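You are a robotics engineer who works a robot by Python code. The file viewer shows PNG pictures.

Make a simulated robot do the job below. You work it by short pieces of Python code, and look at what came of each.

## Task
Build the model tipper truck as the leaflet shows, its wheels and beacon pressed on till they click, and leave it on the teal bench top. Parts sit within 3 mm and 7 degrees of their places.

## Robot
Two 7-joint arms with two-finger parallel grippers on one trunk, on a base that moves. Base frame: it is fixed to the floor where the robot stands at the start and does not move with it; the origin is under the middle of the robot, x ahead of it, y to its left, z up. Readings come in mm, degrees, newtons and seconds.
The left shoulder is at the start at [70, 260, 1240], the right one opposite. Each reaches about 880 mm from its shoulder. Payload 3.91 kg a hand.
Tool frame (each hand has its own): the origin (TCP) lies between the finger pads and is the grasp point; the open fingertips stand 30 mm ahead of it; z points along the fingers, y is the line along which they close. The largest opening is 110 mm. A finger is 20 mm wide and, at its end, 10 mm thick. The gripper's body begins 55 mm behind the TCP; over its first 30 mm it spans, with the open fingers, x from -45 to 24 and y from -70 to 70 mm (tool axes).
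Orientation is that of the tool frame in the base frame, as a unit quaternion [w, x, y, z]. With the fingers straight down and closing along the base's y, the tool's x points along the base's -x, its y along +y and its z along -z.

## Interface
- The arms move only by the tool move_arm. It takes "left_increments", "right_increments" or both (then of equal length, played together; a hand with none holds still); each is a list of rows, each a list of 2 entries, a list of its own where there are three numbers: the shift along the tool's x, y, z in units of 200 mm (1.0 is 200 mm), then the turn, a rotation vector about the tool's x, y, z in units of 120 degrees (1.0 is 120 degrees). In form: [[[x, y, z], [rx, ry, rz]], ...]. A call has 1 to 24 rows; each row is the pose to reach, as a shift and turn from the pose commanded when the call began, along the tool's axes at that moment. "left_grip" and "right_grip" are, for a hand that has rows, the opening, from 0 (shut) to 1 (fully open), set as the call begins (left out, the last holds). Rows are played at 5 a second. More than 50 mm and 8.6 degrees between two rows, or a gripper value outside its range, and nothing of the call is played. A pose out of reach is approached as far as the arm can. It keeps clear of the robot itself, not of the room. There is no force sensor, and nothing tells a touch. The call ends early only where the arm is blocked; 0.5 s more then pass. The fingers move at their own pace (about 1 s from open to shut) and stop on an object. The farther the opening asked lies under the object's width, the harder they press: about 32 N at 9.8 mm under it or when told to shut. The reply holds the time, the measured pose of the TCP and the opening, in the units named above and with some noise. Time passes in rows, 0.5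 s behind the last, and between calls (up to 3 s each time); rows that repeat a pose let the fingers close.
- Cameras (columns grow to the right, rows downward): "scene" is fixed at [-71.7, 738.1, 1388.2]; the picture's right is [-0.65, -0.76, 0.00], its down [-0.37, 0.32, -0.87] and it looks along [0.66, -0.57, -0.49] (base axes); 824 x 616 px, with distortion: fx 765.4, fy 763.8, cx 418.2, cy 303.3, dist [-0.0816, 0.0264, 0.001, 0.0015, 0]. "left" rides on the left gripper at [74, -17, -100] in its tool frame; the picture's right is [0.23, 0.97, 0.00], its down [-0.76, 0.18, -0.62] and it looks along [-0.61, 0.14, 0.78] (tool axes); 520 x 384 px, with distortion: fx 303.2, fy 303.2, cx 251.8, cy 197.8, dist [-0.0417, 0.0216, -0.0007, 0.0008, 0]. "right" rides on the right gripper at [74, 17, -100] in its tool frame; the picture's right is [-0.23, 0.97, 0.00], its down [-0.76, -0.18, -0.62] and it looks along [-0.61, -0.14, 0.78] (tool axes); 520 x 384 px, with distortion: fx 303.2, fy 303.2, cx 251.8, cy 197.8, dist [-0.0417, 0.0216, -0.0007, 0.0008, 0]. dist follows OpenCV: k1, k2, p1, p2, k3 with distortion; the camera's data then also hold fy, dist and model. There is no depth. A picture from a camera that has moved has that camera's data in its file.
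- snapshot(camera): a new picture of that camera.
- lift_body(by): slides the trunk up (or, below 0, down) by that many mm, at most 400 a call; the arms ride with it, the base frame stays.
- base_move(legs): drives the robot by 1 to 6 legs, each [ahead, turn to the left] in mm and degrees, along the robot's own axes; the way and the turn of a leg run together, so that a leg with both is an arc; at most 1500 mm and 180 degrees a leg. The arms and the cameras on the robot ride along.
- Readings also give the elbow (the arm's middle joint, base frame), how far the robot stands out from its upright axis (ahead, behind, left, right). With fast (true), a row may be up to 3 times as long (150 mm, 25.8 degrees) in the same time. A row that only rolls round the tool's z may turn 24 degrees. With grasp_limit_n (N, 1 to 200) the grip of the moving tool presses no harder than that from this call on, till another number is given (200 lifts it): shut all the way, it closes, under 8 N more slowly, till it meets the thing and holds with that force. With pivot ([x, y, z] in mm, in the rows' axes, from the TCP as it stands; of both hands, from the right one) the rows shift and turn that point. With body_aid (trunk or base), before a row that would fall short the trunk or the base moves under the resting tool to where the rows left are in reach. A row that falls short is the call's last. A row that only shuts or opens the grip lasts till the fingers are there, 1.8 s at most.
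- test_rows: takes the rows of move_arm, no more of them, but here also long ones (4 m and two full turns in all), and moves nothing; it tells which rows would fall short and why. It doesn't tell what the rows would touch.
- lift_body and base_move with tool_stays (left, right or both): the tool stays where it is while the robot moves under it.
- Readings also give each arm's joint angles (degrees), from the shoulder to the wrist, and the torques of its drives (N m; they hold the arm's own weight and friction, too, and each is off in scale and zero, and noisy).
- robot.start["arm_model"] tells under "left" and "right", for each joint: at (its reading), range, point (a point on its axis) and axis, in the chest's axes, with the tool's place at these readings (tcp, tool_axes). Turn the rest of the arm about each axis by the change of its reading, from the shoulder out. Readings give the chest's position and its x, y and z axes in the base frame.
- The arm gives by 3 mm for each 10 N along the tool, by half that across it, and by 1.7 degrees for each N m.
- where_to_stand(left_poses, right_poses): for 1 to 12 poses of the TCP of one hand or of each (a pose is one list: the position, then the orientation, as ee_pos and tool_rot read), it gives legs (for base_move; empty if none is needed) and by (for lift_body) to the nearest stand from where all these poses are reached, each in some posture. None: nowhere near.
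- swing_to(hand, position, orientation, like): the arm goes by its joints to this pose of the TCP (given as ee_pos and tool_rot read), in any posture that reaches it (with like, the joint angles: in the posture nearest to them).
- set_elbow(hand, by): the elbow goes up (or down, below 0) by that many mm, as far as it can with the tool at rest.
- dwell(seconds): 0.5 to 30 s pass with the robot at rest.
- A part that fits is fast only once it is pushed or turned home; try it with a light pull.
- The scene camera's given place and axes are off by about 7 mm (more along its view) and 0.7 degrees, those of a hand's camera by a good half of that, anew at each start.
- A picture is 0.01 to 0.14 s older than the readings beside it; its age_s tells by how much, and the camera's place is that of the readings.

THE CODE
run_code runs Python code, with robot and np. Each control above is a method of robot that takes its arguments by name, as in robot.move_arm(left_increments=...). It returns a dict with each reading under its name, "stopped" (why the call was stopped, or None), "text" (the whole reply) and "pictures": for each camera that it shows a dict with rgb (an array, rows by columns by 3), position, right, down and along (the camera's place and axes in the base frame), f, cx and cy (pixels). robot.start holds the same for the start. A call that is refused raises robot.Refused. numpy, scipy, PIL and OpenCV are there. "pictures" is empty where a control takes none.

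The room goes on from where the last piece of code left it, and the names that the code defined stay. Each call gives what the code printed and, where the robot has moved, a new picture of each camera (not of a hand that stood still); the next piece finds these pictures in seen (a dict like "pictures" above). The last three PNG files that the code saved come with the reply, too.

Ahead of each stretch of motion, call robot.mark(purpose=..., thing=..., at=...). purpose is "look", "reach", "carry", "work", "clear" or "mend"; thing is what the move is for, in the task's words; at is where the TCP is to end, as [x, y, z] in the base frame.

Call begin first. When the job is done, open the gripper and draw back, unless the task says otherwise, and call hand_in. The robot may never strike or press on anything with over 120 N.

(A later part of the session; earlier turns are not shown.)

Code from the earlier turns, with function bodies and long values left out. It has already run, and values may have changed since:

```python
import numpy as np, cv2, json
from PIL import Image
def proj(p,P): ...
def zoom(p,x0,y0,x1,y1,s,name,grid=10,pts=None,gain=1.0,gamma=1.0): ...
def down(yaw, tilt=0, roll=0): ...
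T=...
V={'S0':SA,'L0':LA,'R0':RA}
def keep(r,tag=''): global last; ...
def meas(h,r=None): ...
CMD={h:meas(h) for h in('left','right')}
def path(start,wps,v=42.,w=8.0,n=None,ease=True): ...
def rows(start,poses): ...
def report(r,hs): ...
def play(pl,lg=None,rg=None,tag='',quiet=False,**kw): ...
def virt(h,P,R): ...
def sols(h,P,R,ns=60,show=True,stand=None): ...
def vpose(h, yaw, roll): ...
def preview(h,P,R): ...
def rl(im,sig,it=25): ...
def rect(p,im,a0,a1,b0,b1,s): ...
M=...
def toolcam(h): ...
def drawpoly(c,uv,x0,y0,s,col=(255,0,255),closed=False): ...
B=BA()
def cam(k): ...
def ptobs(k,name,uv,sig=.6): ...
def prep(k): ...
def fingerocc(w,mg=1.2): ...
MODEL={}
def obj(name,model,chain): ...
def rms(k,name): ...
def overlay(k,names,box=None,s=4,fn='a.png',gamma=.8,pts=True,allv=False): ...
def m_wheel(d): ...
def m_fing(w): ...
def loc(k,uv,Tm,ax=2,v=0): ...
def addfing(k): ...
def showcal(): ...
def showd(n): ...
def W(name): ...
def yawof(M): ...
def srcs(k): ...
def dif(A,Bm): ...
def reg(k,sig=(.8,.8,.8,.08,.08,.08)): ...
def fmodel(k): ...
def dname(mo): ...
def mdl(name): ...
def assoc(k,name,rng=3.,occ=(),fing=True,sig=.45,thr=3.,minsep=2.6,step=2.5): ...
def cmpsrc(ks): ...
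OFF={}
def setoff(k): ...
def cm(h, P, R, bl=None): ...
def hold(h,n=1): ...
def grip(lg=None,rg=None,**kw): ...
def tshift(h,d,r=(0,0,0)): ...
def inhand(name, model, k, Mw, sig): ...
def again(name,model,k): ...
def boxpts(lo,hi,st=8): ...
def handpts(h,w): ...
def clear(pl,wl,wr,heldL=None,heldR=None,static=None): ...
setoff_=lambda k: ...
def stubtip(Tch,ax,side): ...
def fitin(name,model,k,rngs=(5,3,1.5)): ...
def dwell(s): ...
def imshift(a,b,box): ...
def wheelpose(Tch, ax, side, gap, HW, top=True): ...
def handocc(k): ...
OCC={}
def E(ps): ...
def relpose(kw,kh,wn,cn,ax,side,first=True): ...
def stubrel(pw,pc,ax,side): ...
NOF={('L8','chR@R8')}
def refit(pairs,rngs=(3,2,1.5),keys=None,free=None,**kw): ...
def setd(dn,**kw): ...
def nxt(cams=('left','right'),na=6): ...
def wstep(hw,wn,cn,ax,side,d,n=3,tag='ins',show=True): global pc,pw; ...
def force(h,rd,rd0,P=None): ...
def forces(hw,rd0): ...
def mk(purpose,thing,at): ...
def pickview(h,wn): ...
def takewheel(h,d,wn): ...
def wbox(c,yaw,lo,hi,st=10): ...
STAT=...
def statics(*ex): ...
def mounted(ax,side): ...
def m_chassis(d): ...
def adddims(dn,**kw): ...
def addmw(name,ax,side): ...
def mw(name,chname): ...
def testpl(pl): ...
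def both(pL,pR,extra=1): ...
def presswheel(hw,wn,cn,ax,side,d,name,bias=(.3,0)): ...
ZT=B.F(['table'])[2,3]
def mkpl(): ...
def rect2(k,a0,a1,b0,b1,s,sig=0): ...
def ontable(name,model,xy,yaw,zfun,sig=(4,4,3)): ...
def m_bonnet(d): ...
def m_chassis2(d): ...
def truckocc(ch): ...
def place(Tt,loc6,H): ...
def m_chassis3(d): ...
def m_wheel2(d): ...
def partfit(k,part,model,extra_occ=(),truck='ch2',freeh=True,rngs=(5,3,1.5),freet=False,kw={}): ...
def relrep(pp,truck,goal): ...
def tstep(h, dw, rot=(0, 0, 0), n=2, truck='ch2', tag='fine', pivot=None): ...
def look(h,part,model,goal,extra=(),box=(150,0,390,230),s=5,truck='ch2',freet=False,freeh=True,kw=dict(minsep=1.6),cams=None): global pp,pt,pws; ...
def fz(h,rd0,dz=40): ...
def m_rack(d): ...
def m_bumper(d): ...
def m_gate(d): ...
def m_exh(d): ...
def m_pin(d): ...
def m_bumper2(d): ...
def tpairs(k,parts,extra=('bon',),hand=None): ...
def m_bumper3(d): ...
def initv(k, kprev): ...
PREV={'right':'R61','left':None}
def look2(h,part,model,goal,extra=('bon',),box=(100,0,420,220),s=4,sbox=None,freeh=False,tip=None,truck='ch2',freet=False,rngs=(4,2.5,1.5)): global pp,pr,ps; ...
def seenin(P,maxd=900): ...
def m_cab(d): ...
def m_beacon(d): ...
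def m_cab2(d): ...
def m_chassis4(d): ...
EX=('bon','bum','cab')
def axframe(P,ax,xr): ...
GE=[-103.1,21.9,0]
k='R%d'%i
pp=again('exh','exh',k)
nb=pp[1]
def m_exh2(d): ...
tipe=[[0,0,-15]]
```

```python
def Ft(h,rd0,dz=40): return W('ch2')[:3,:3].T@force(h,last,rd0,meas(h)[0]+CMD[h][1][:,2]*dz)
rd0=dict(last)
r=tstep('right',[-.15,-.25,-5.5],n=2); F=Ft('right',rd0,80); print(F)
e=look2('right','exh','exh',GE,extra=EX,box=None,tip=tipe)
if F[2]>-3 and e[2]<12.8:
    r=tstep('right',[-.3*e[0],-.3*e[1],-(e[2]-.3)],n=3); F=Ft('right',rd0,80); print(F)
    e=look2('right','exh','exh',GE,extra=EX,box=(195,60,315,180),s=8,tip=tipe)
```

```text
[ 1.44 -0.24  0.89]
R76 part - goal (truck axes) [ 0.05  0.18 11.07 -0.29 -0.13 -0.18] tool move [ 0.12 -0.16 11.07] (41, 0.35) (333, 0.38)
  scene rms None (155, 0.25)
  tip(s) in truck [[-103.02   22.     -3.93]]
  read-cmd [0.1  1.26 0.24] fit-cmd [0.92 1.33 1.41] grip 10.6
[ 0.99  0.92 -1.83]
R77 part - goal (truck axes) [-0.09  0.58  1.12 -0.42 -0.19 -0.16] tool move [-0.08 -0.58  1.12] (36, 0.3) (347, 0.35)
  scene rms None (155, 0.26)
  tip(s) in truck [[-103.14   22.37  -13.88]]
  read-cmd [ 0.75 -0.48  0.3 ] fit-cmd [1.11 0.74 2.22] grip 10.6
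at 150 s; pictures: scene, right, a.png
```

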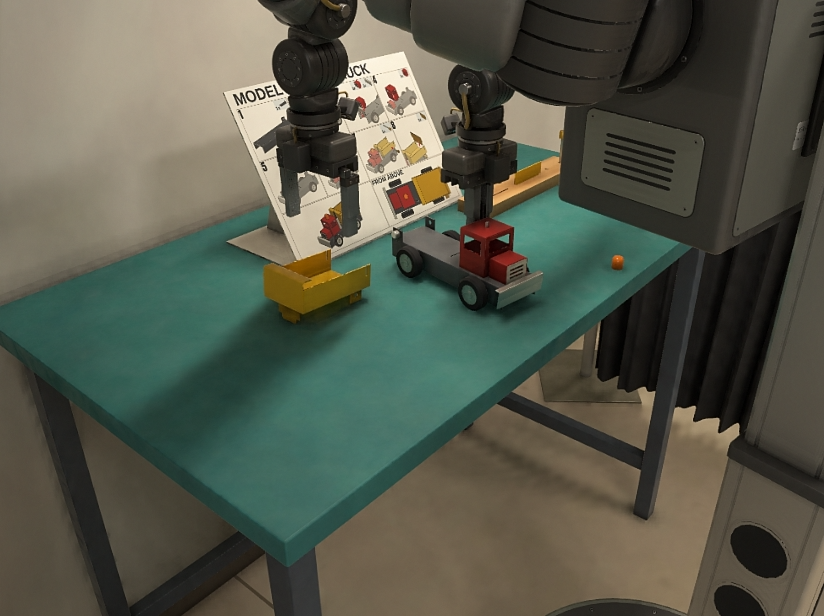

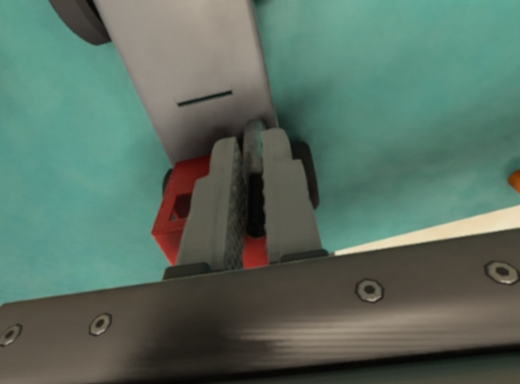

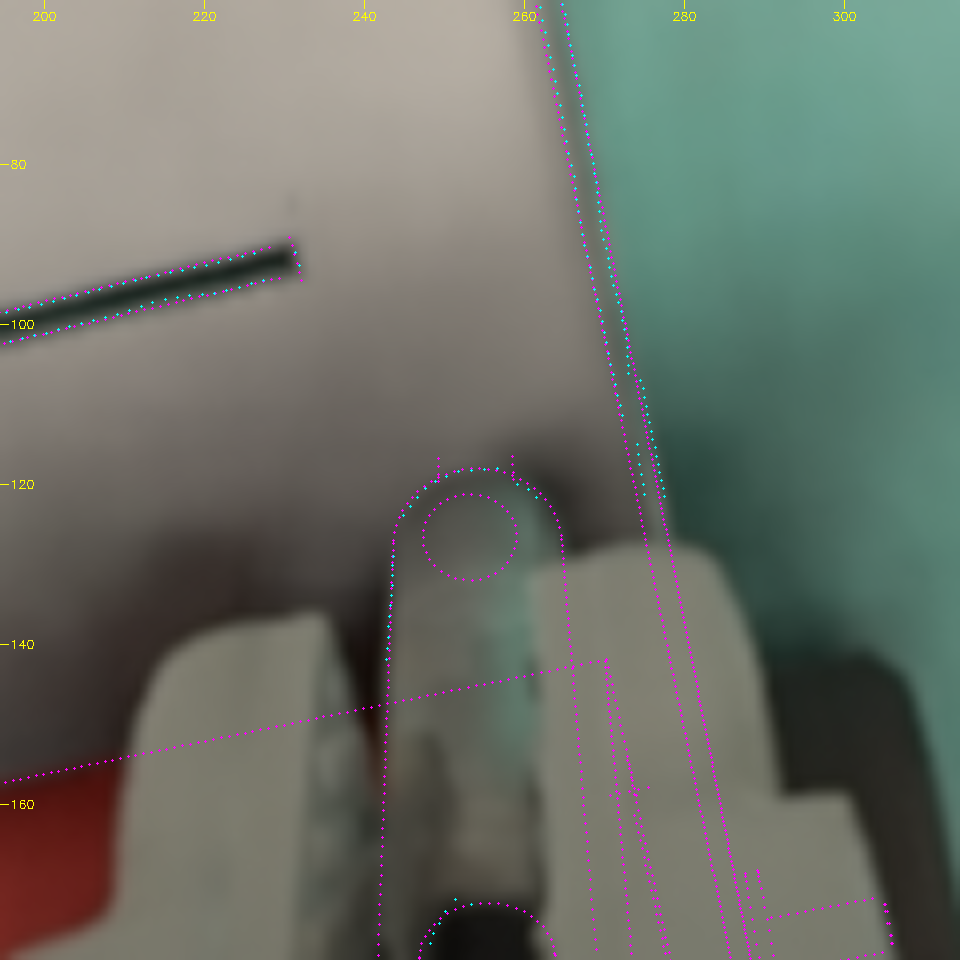

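```python
B.frame('o_exh',T(GE,np.eye(3)),[.4,.4,.5,2,2,0]); obj('exh','exh',['ch2','o_exh']); EX=('bon','bum','cab','exh')
STAT['exh']=ap(W('exh'),np.vstack([boxpts([-6,-6,0],[6,6,51],3),boxpts([-3.7,-3.7,51],[3.7,3.7,82],3)]))
P0,R0_=CMD['right']
pA=hold('right',2)+path(CMD['right'],[(P0+[1,0,60],R0_)],n=3,ease=False)
Rg=down(180); Pg=np.r_[W('be0')[:2,3],ZT+33.5]; OFF['right']=np.array([0.3,.3,0.5,0,0,0])
pB=path(pA[-1],[(pA[-1][0]+[-30,-62,0],Rg,20),cm('right',Pg+[2,6,48],Rg,10),cm('right',Pg+[0,0,26],Rg)],v=40,w=8); pB+=path(pB[-1],[cm('right',Pg,Rg)],n=2,ease=False); pB+=[pB[-1]]
print(np.array([p[0] for p in pA+pB]).round(0).T); testpl({'right':pA+pB}); clear({'right':pA},104,34,static=statics()); clear({'right':pB},104,38,static=statics())
```

```text
[[ 651.  651.  652.  652.  652.  643.  626.  607.  589.  570.  551.  534.  533.  533.  533.  533.]
 [ -24.  -24.  -24.  -24.  -24.  -43.  -78. -108. -137. -165. -193. -219. -224. -224. -224. -224.]
 [ 970.  970.  990. 1010. 1030. 1030. 1029. 1015.  996.  977.  958.  936.  919.  906.  893.  893.]]
16 rows: every row is in reach
LR gap / height L / height R / static L,R
[[ 81  81  81  81  81]
 [122 122 122 122 122]
 [ 80  80 100 120 140]
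 [ 44  44  44  44  44]
 [  4   4   5  12  17]]
LR gap / height L / height R / static L,R
[[101 140 175 209 243 277 309 314 314 314 314]
 [122 122 122 122 122 122 122 122 122 122 122]
 [140 139 125 106  87  68  46  29  16   3   3]
 [ 44  44  44  44  44  44  44  44  44  44  44]
 [ 12  26  51  73  69  45  23  11   9   9   9]]
at 150 s; pictures: scene
```

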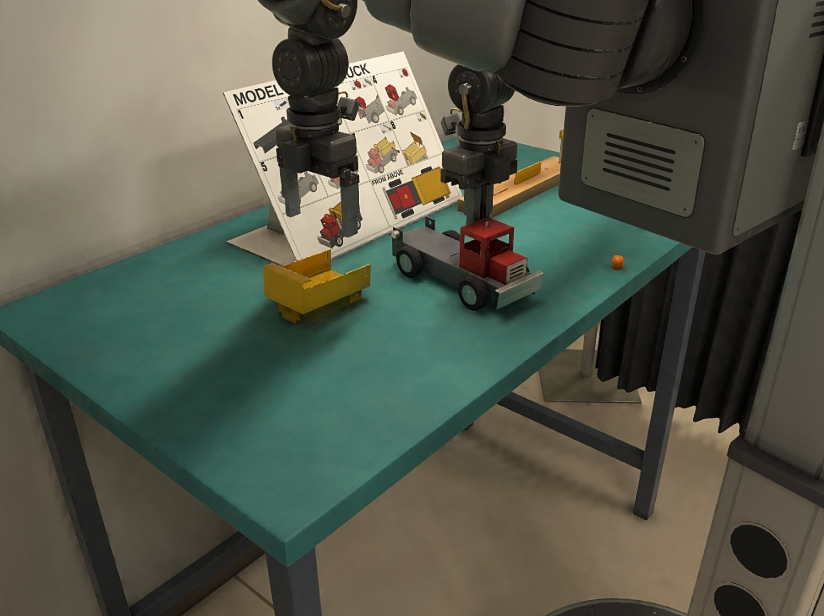

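```python
mk('clear','exhaust',pA[-1][0]); r=play({'right':pA},rg=36,tag='clear exhaust',quiet=True)
i=nxt(('right','scene'),6); k='R%d'%i; ks_='S%d'%i
pr=tpairs(k,[],EX); ps=tpairs(ks_,[],EX,hand=k); tr=[p for p in pr if p[1]!='exh']
refit(tr,(5,3,1.5),keys=E(tr),free=['v_'+k],minsep=1.6); refit(pr+ps,(4,2.5,1.5),keys=E(pr+ps),free=['v_'+k,'o_exh'],minsep=1.6,step=1.5)
print(k,to6(B.F(['o_exh'])),B.sd('o_exh'),rms(k,'exh'),rms(ks_,'exh'),rms(k,'ch2'),rms(ks_,'ch2'),B.x['v_'+k])
overlay(k,['ch2','cab','exh'],(160,20,340,200),6,'a.png',pts=False); overlay(ks_,['ch2','cab','exh'],(440,190,550,300),9,'b.png',pts=False)
```

```text
R78 [-102.91   22.33   -0.07   -0.1     0.65    0.  ] [0.3  0.12 0.27 0.13 0.27 0.  ] (97, 0.55) (20, 0.11) (404, 0.32) (154, 0.28) [ 0.2  -0.94 -0.9   0.04  0.16  0.05]
at 152 s; pictures: scene, right, a.png, b.png
```

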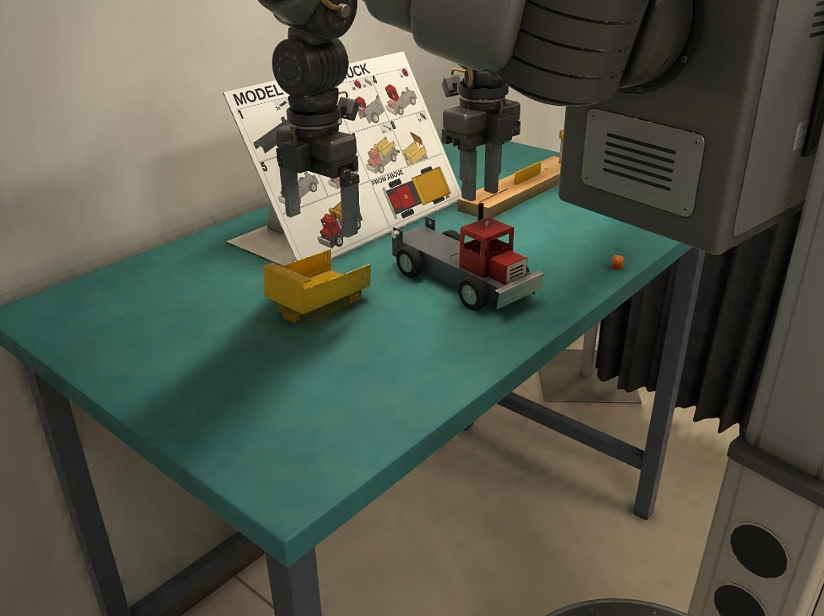

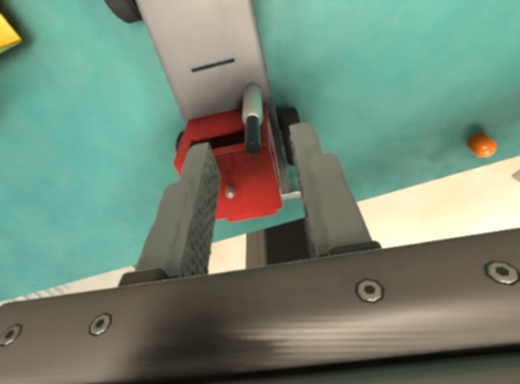

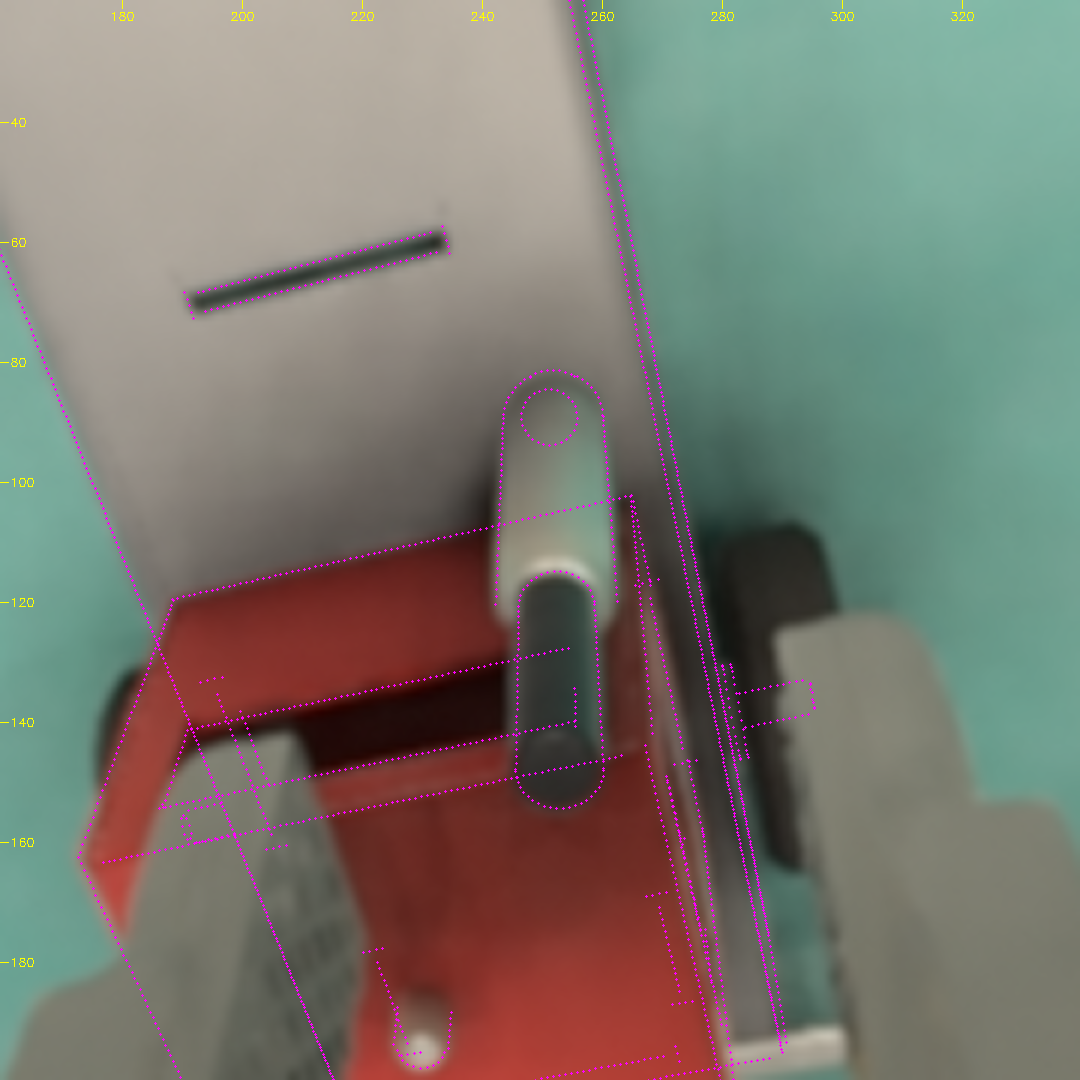

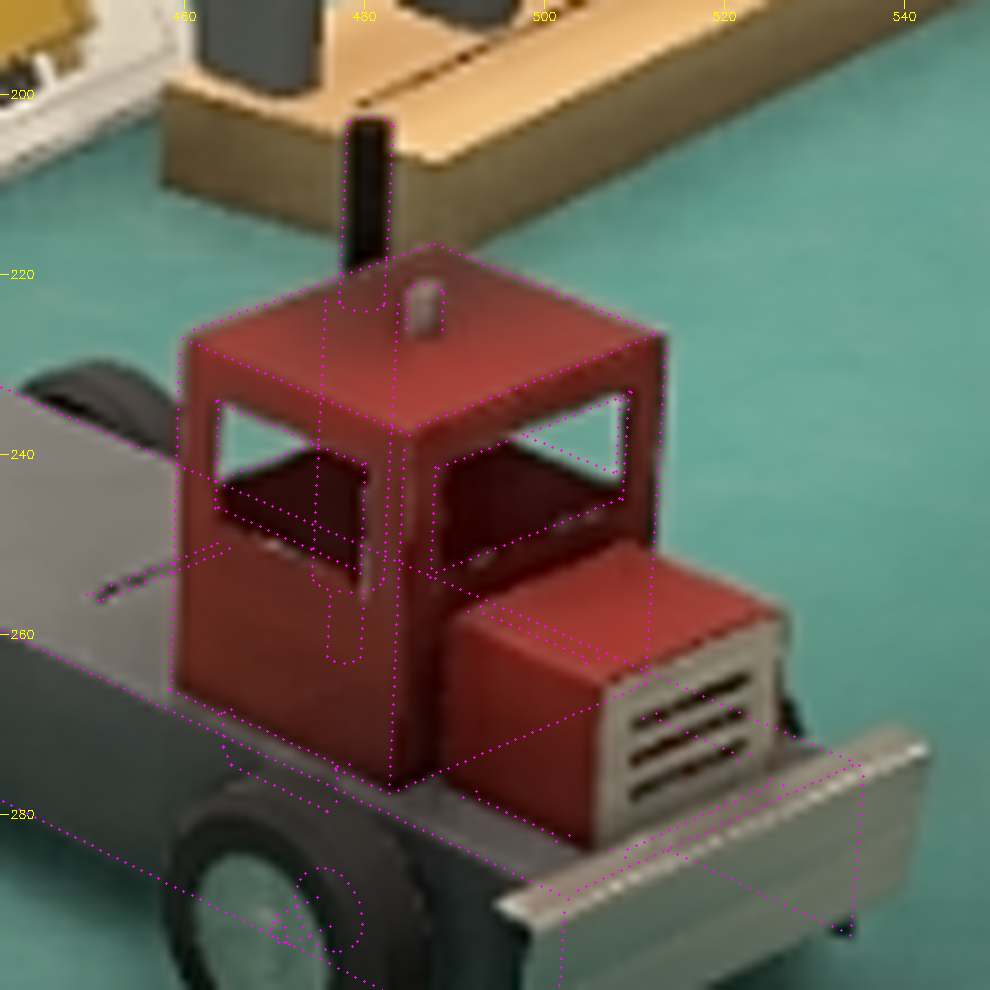

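```python
Pg=np.r_[W('be0')[:2,3],ZT+34.0]; P0=CMD['right'][0]
pB=path(CMD['right'],[(P0+[-30,-62,0],Rg,20),cm('right',Pg+[2,6,48],Rg,10),cm('right',Pg+[0,0,26],Rg)],v=40,w=8); pB+=path(pB[-1],[cm('right',Pg,Rg)],n=2,ease=False); pB+=[pB[-1]]
mk('reach','beacon',Pg); r=play({'right':pB},rg=36,tag='reach beacon')
i=nxt(('right',),8); k='R%d'%i; print(k,(inv(B.F(['v_'+k]))@W('be0'))[:3,3])
a=zoom(V[k],200,90,310,200,6,None,10,gamma=.8); b=overlay(k,['be0'],(200,90,310,200),6,None,pts=False); Image.fromarray(np.hstack([a,b])).save('a.png')
```

```text
right pos [ 532.7 -223.2  893.6] err(tool) [-0.03 -0.82  0.21] rot [-0.11  0.   -0.11] grip 35.5 q [82.9, 28.2, -124.8, 133.9, -65.0, -30.4, 10.6]
t 154.7 stopped None chest [223.0, 0.2, 1312.2]
R79 [-0.94  0.04 34.25]
at 155 s; pictures: scene, right, a.png
```

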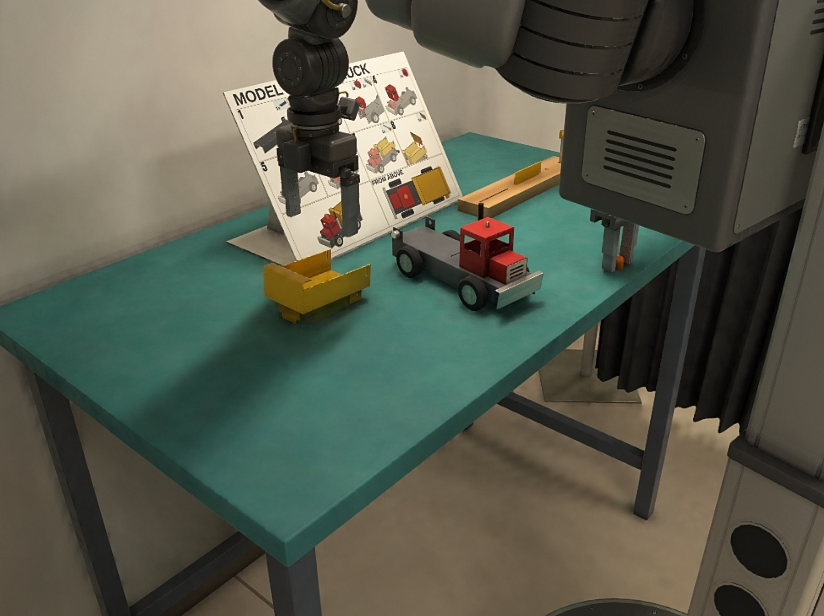

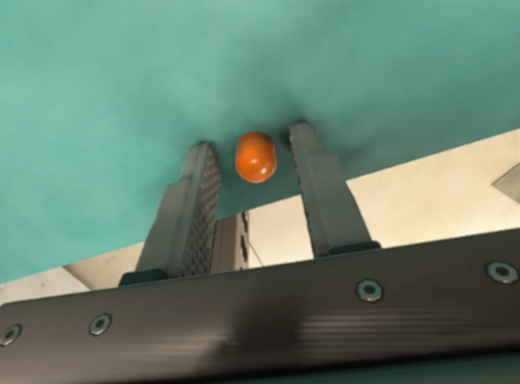

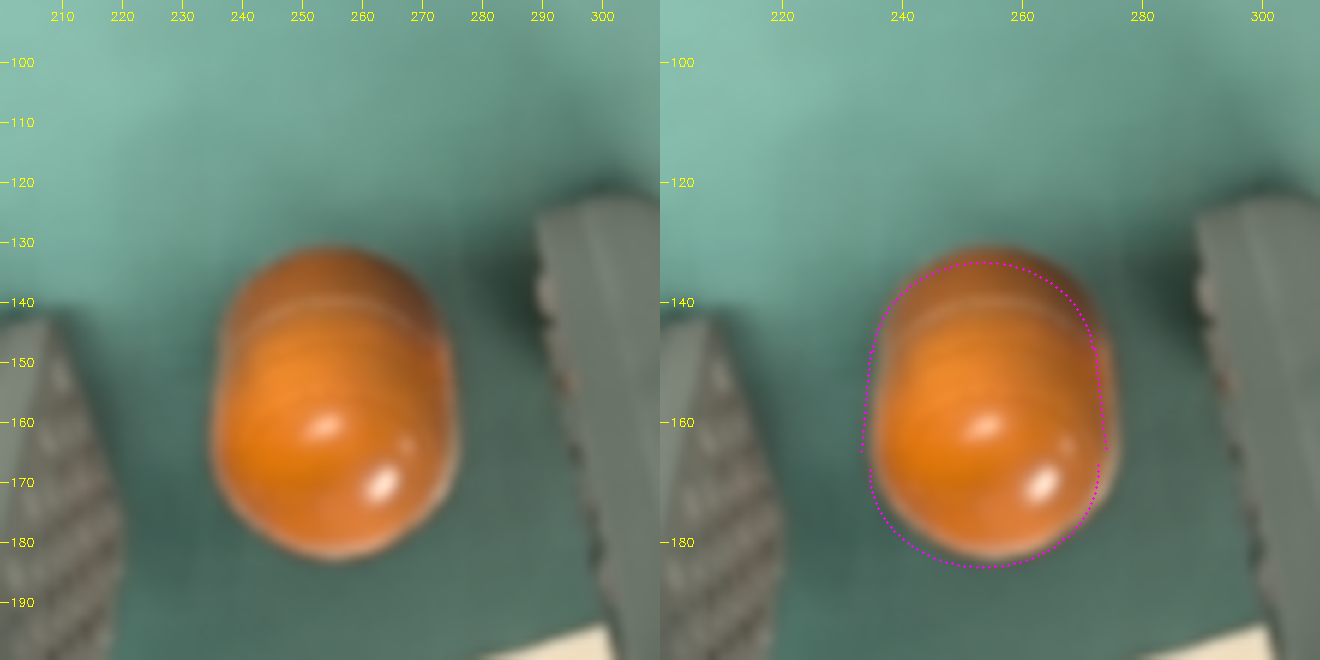

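```python
r=play({'right':hold('right',3)},rg=0,tag='grip beacon')
i=nxt(('right','scene'),8); kg='R%d'%i
def m_beacon2(d):
    m=M(); r,h,rt=d['r'],d['h'],d['rt']; m.cyl((0,0,0),(0,0,h-rt),2,r); m.circ((0,0,0),2,r-.15,sel='near'); a=np.radians(35); m.circ((0,0,h-rt+rt*np.sin(a)),2,r-rt+rt*np.cos(a),sel='far',w=.4); m.solid((0,0,h-rt),(0,0,h-.3),2,r-rt); return m
MODEL['beacon']=m_beacon2
bp=[(k_,'be0') for k_ in('S0','R0','R1','L0','L1','L17','L13','R79','R78')]; OCC[('R78','be0')]=[]
refit(bp,(3,2,1.5),keys=E(bp),free=['be0','d_beacon','v_R79'],minsep=1.,step=1.); print(W('be0')[:3,3],[rms(*p) for p in bp],B.x['v_R79']); showd('d_beacon')
H=inv(B.F(['v_R79']))@W('be0'); print(H[:3,3],H[:3,2]); H[1,3]=0
B.frame('h_bea',H,[.7,.4,.7,.5,.7,0]); p=again('bea','beacon',kg); NOF.add(p) if isinstance(NOF,set) else NOF.append(p)
OCC[p]=[ap(B.F(['v_'+kg]),fingerocc(V[kg]['rd']['right_grip_width'],0.).reshape(-1,3)).reshape(-1,3,3)]
refit([p],(2.5,1.5),keys=E([p]),free=['h_bea'],minsep=1,step=1); print(B.F(['h_bea'])[:3,3],B.x['h_bea'],B.sd('h_bea'),rms(*p))
overlay(kg,[p[1]],(210,105,300,195),10,'a.png')
```

```text
right pos [ 531.8 -223.5  895.2] err(tool) [-0.93 -0.52 -1.39] rot [-0.11  0.   -0.11] grip 17.1 q [82.9, 28.3, -124.8, 134.0, -65.0, -30.5, 10.6]
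t 155.6 stopped None chest [222.9, -0.1, 1312.2]
[ 532.93 -223.57  860.39] [(35, 0.49), (57, 0.45), (48, 0.36), (57, 0.52), (46, 0.38), (74, 0.47), (67, 0.57), (136, 0.24), (71, 0.66)] [-1.34 -1.29  0.55  0.   -0.01  0.  ]
d_beacon {'r': '9.01(0.03)', 'h': '17.51(0.60)', 'rt': '3.34(0.83)'}
[ 0.3   1.19 33.7 ] [ 0.  0. -1.]
[ 0.7  -0.07 33.7 ] [-0.4  -0.07  0.   -0.13  0.04  0.  ] [0.24 0.11 0.48 0.48 0.66 0.  ] (72, 0.28)
at 156 s; pictures: scene, right, a.png
```

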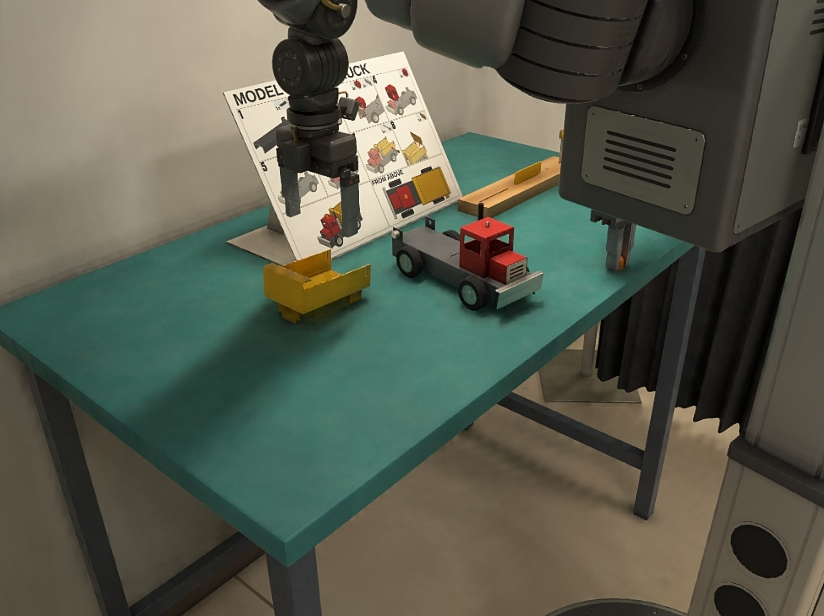

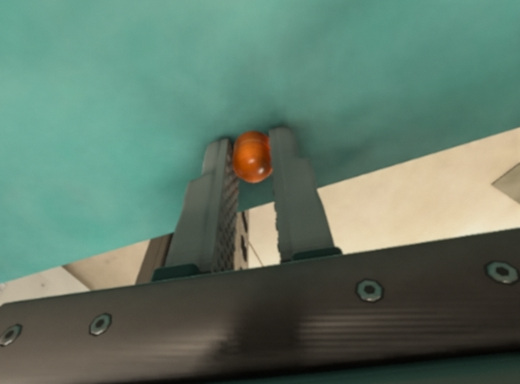

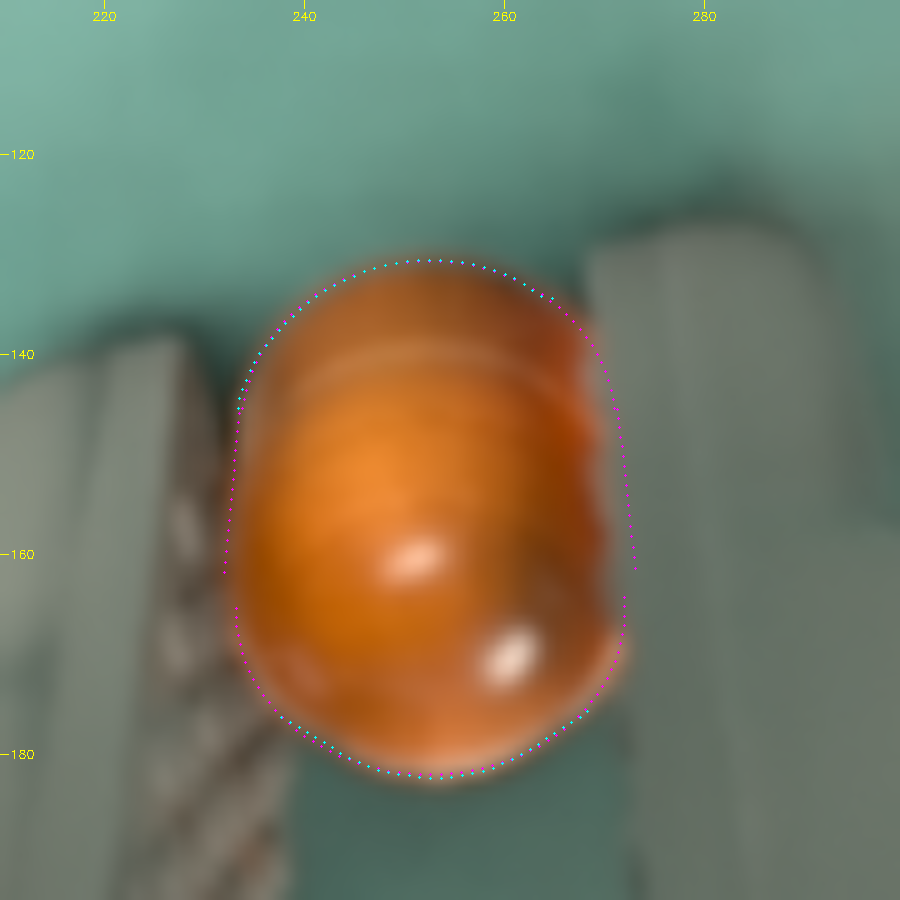

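```python
Hb=B.F(['h_bea']); GB=ap(B.F(['o_cab']),[[0,0,B.d('d_cab')['h']]])[0]; print(GB)
OFF['right']=np.array([0.6,.6,1.6,0,0,0]); Ph,Rh=place(W('ch2'),GB+[0,0,12.5],Hb); print(Ph)
P0,R0_=CMD['right']; STAT.pop('beacon')
p1=path(CMD['right'],[(P0+[0,0,14],R0_)],n=1,ease=False)
p2=path(p1[-1],[cm('right',Ph+[-32,-90,16],Rh,40),cm('right',Ph+[-2,-6,14],Rh,6),cm('right',Ph,Rh)],v=36,w=8)
pl={'right':p1+p2+[p2[-1]]}; print(np.array([p[0] for p in pl['right']]).round(0).T); testpl(pl)
clear(pl,104,17,heldR=ap(Hb,boxpts([-9,-9,0],[9,9,19],3)),static=statics())
```

```text
[-66.89  -0.37  62.67]
[ 610.23    0.03 1014.46]
[[ 533.  537.  546.  555.  563.  572.  583.  595.  607.  610.  610.]
 [-224. -210. -184. -159. -133. -107.  -75.  -42.   -8.   -1.   -1.]
 [ 908.  921.  944.  967.  990. 1013. 1026. 1028. 1026. 1013. 1013.]]
11 rows: every row is in reach
LR gap / height L / height R / static L,R
[[314 300 273 247 222 196 167 136 101  92  92]
 [122 122 122 122 122 122 122 122 122 122 122]
 [ 14  27  50  73  96 119 132 134 132 119 119]
 [ 44  44  44  44  44  44  44  44  44  44  44]
 [119 112  90  79  79  58  37  26  16   3   3]]
at 156 s; pictures: scene
```

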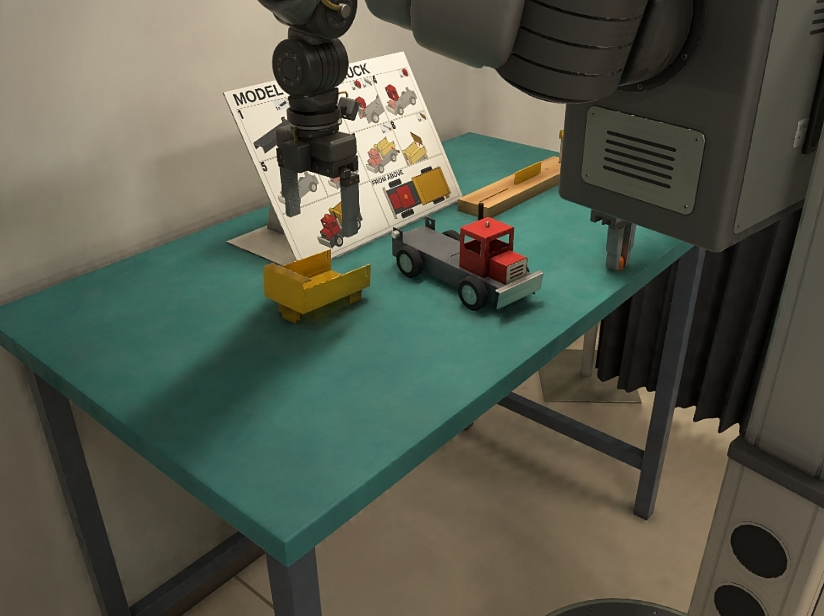

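```python
mk('carry','beacon',Ph+[0,0,-12.5]); r=play(pl,tag='carry beacon')
PREV['right']=None
e=look2('right','bea','beacon',GB,extra=EX,box=(180,40,330,200),s=7,sbox=(460,190,520,250),rngs=(5,3,1.5)); print([(p[1],rms(*p)) for p in pr])
```

```text
right pos [ 610.5   -2.4 1014.7] err(tool) [ 0.86  1.85 -1.82] rot [ 0.17 -0.16  0.25] grip 17.1 q [100.9, -2.9, -109.5, 113.0, -67.6, 2.3, 24.3]
t 158.2 stopped None chest [222.4, 0.0, 1309.4]
R81 part - goal (truck axes) [-0.69  1.9  12.58 -0.3  -0.19 -0.27] tool move [-0.65 -1.88 12.59] (30, 0.68) (111, 0.18)
  scene rms None (154, 0.32)
  read-cmd [ 0.87 -1.83  1.84] fit-cmd [ 1.41 -1.47  1.69] grip 17.1
[('ch2', (111, 0.18)), ('FR/ch2', None), ('RR/ch2', None), ('RL/ch2', None), ('FL/ch2', (51, 0.29)), ('bon', (14, 0.12)), ('bum', (6, 0.13)), ('cab', (289, 0.42)), ('exh', (82, 0.42)), ('bea@R81', (30, 0.68))]
at 158 s; pictures: scene, right, a.png, b.png
```

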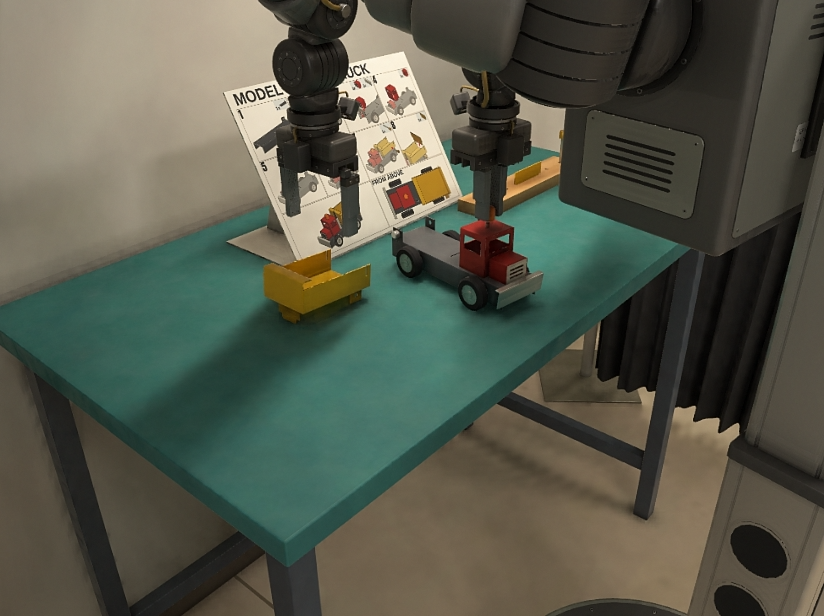

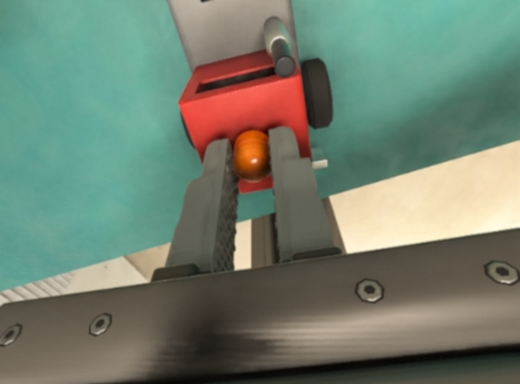

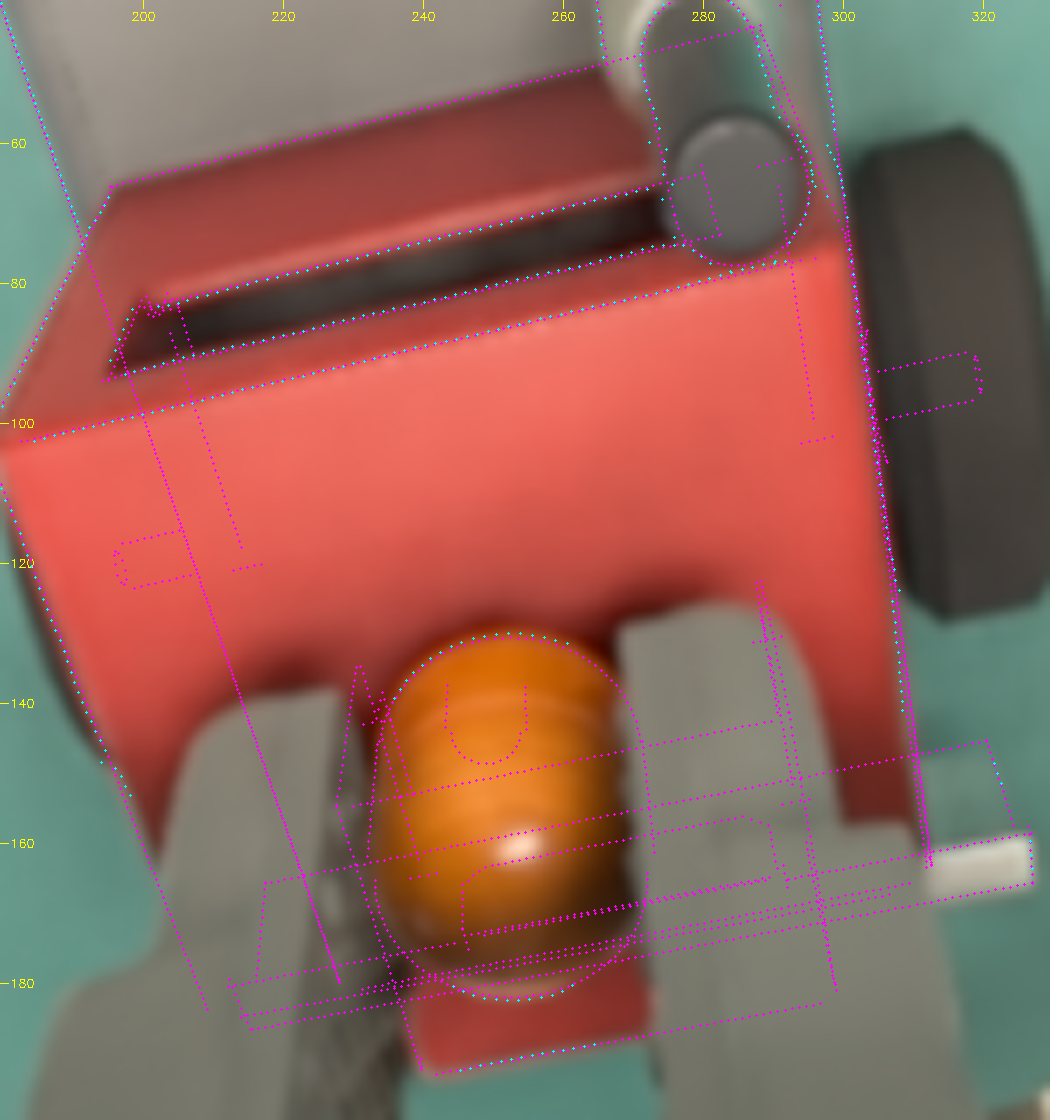

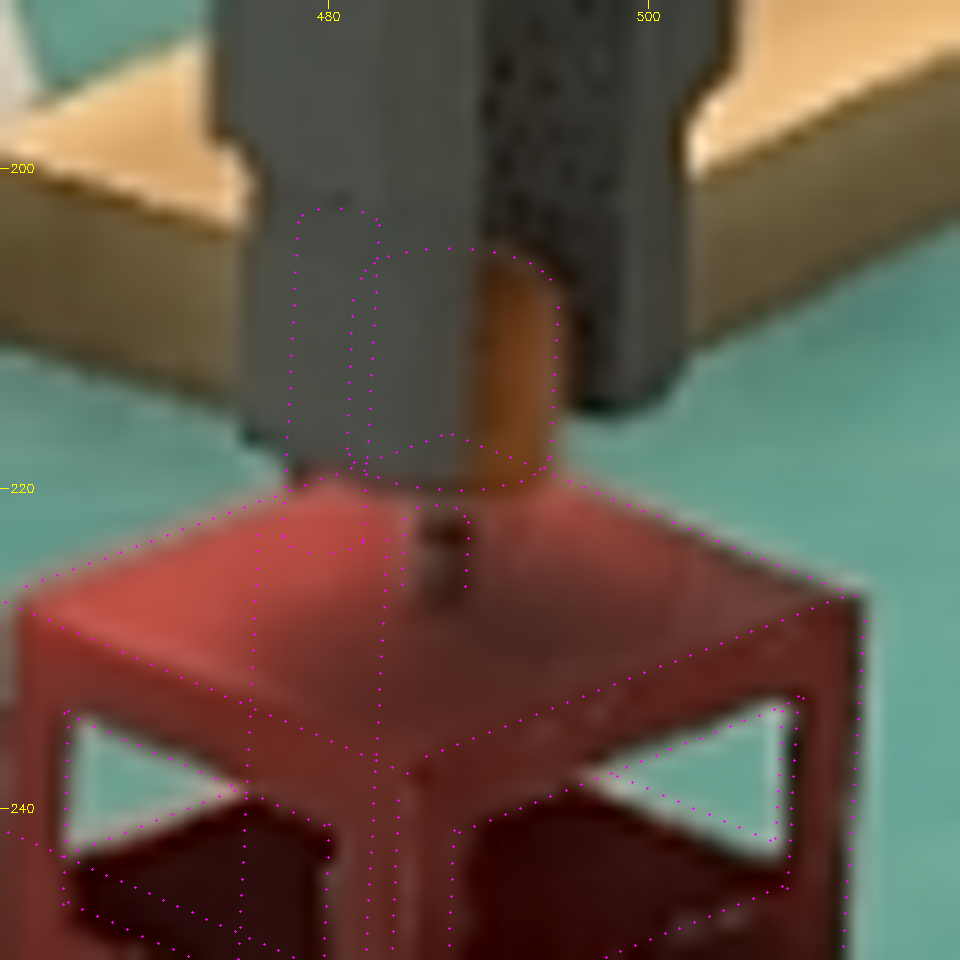

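```python
r=tstep('right',[.5,-1.3,-3.2],n=2)
e=look2('right','bea','beacon',GB,extra=EX,box=None)
```

```text
R82 part - goal (truck axes) [ 0.71 -1.2   8.96 -0.36 -0.16 -0.27] tool move [0.74 1.22 8.95] (34, 0.49) (104, 0.21)
  scene rms (5, 0.72) (151, 0.27)
  read-cmd [-0.64 -0.63  0.44] fit-cmd [0.48 0.29 1.26] grip 17.1
at 159 s; pictures: scene, right
```

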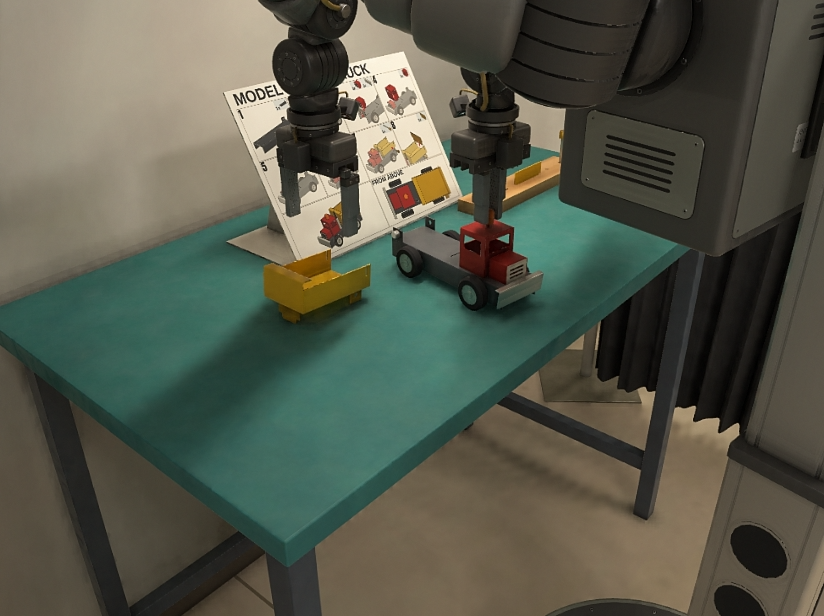

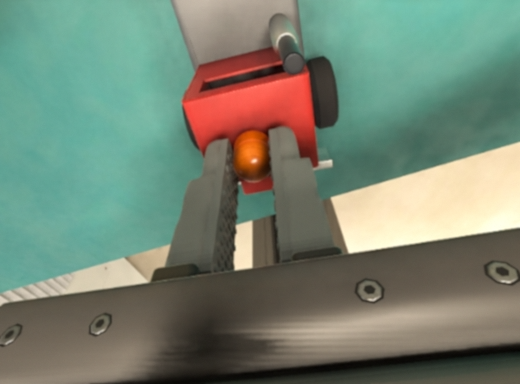

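```python
def trows(h,ds,tag='fine',**kw):
    Rt=W('ch2')[:3,:3]; P,R=CMD[h]; return play({h:[(P+Rt@np.array(d,float),R) for d in ds]},quiet=True,tag=tag,**kw)
rd0=dict(last)
r=trows('right',[[-.55,.85,-.5],[-.55,.85,-3.0]]); print(Ft('right',rd0,34))
e=look2('right','bea','beacon',GB,extra=EX,box=None)
```

```text
[ 0.77  0.4  -6.78]
R83 part - goal (truck axes) [ 0.69 -1.26  8.71 -0.38  0.   -0.28] tool move [0.69 1.29 8.7 ] (34, 0.43) (103, 0.23)
  scene rms None (152, 0.31)
  read-cmd [-1.5   0.02  3.14] fit-cmd [-0.14  1.2   4.01] grip 17.1
at 159 s; pictures: scene
```

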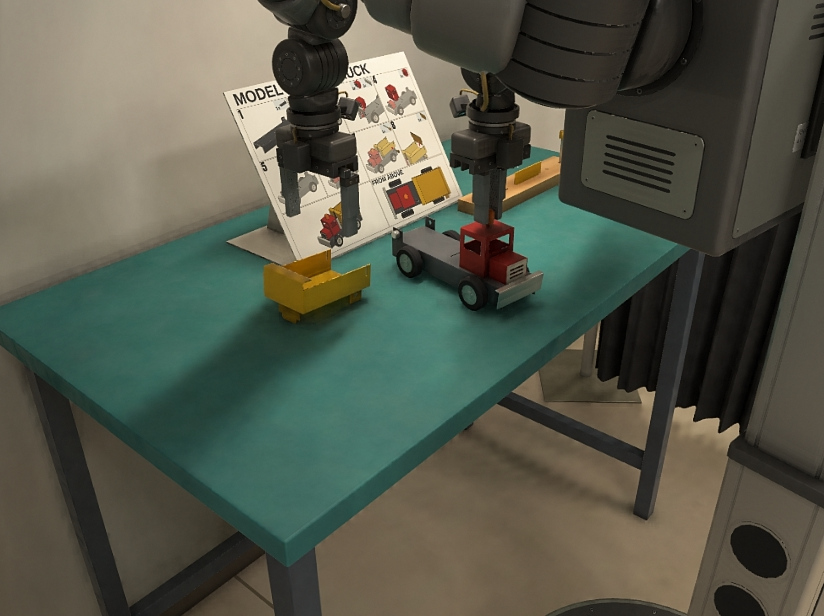

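```python
r=trows('right',[[0,0,3.6],[0,0,3.6]]); print(Ft('right',rd0,34))
e=look2('right','bea','beacon',GB,extra=EX,box=None)
```

```text
[0.58 0.29 3.49]
R84 part - goal (truck axes) [-0.21 -0.59  8.33 -0.28 -0.13 -0.28] tool move [-0.19  0.6   8.33] (34, 0.37) (108, 0.22)
  scene rms (3, 0.51) (154, 0.34)
  read-cmd [-0.29  0.72 -0.26] fit-cmd [0.84 0.58 0.03] grip 17.1
at 160 s; pictures: scene
```

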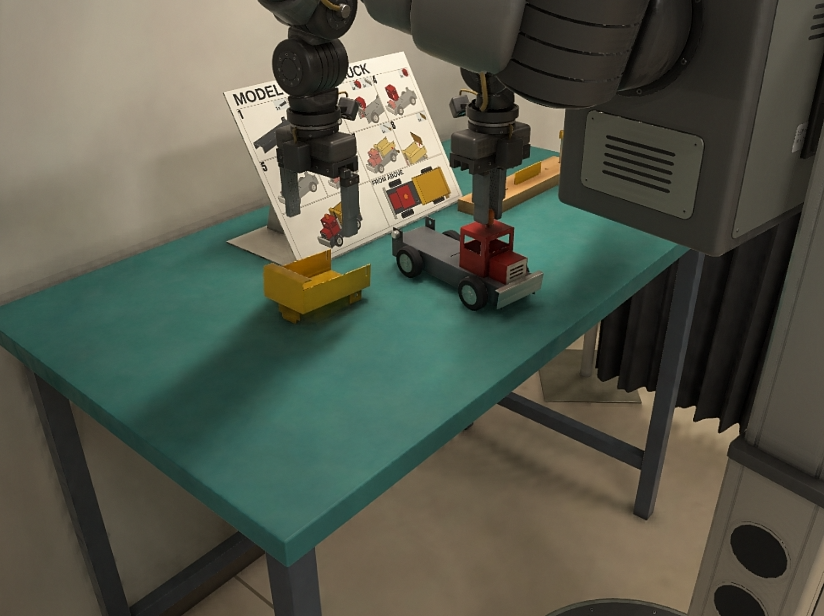

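```python
rd0=dict(last)
r=trows('right',[[.1,.3,-1.2],[.1,.3,-3.0]]); print(Ft('right',rd0,34))
e=look2('right','bea','beacon',GB,extra=EX,box=None)
```

```text
[-0.2  -0.52 -1.88]
R85 part - goal (truck axes) [-0.46 -0.52  5.45 -0.4  -0.16 -0.3 ] tool move [-0.44  0.54  5.45] (34, 0.24) (114, 0.21)
  scene rms None (151, 0.31)
  read-cmd [ 0.8   0.12 -0.36] fit-cmd [1.21 0.74 0.15] grip 17.1
at 161 s; pictures: scene
```

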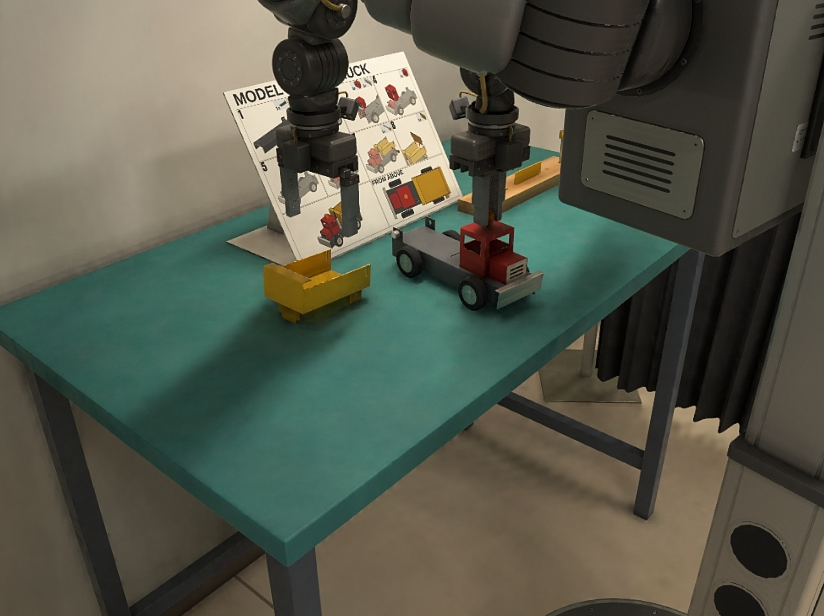

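```python
mk('work','beacon',CMD['right'][0]+[0,0,-5.5])
r=trows('right',[[0,0,-3.5],[0,0,-7],[0,0,-10.5]],tag='press beacon'); print(Ft('right',rd0,34))
e=look2('right','bea','beacon',GB,extra=EX,box=(180,40,330,200),s=6,sbox=(460,195,520,255),rngs=(8,5,3,1.5))
xb=B.x['h_bea'].copy(); B.sg['h_bea'][2]=3; q=pp; refit([q],(3,1.5),keys=E([q]),free=['h_bea'],minsep=1,step=1); print('in hand change',B.x['h_bea']-xb); B.x['h_bea']=xb
```

```text
[  0.94  -2.52 -15.56]
R86 part - goal (truck axes) [-0.45 -0.02  1.47 -0.2   0.05 -0.38] tool move [-0.45  0.02  1.47] (34, 0.61) (118, 0.09)
  scene rms None (152, 0.26)
  read-cmd [-0.93 -0.36  5.54] fit-cmd [1.06 0.36 6.67] grip 17.1
in hand change [-0.56  0.37  0.74  0.19  0.1   0.  ]
at 162 s; pictures: scene, right, a.png, b.png
```

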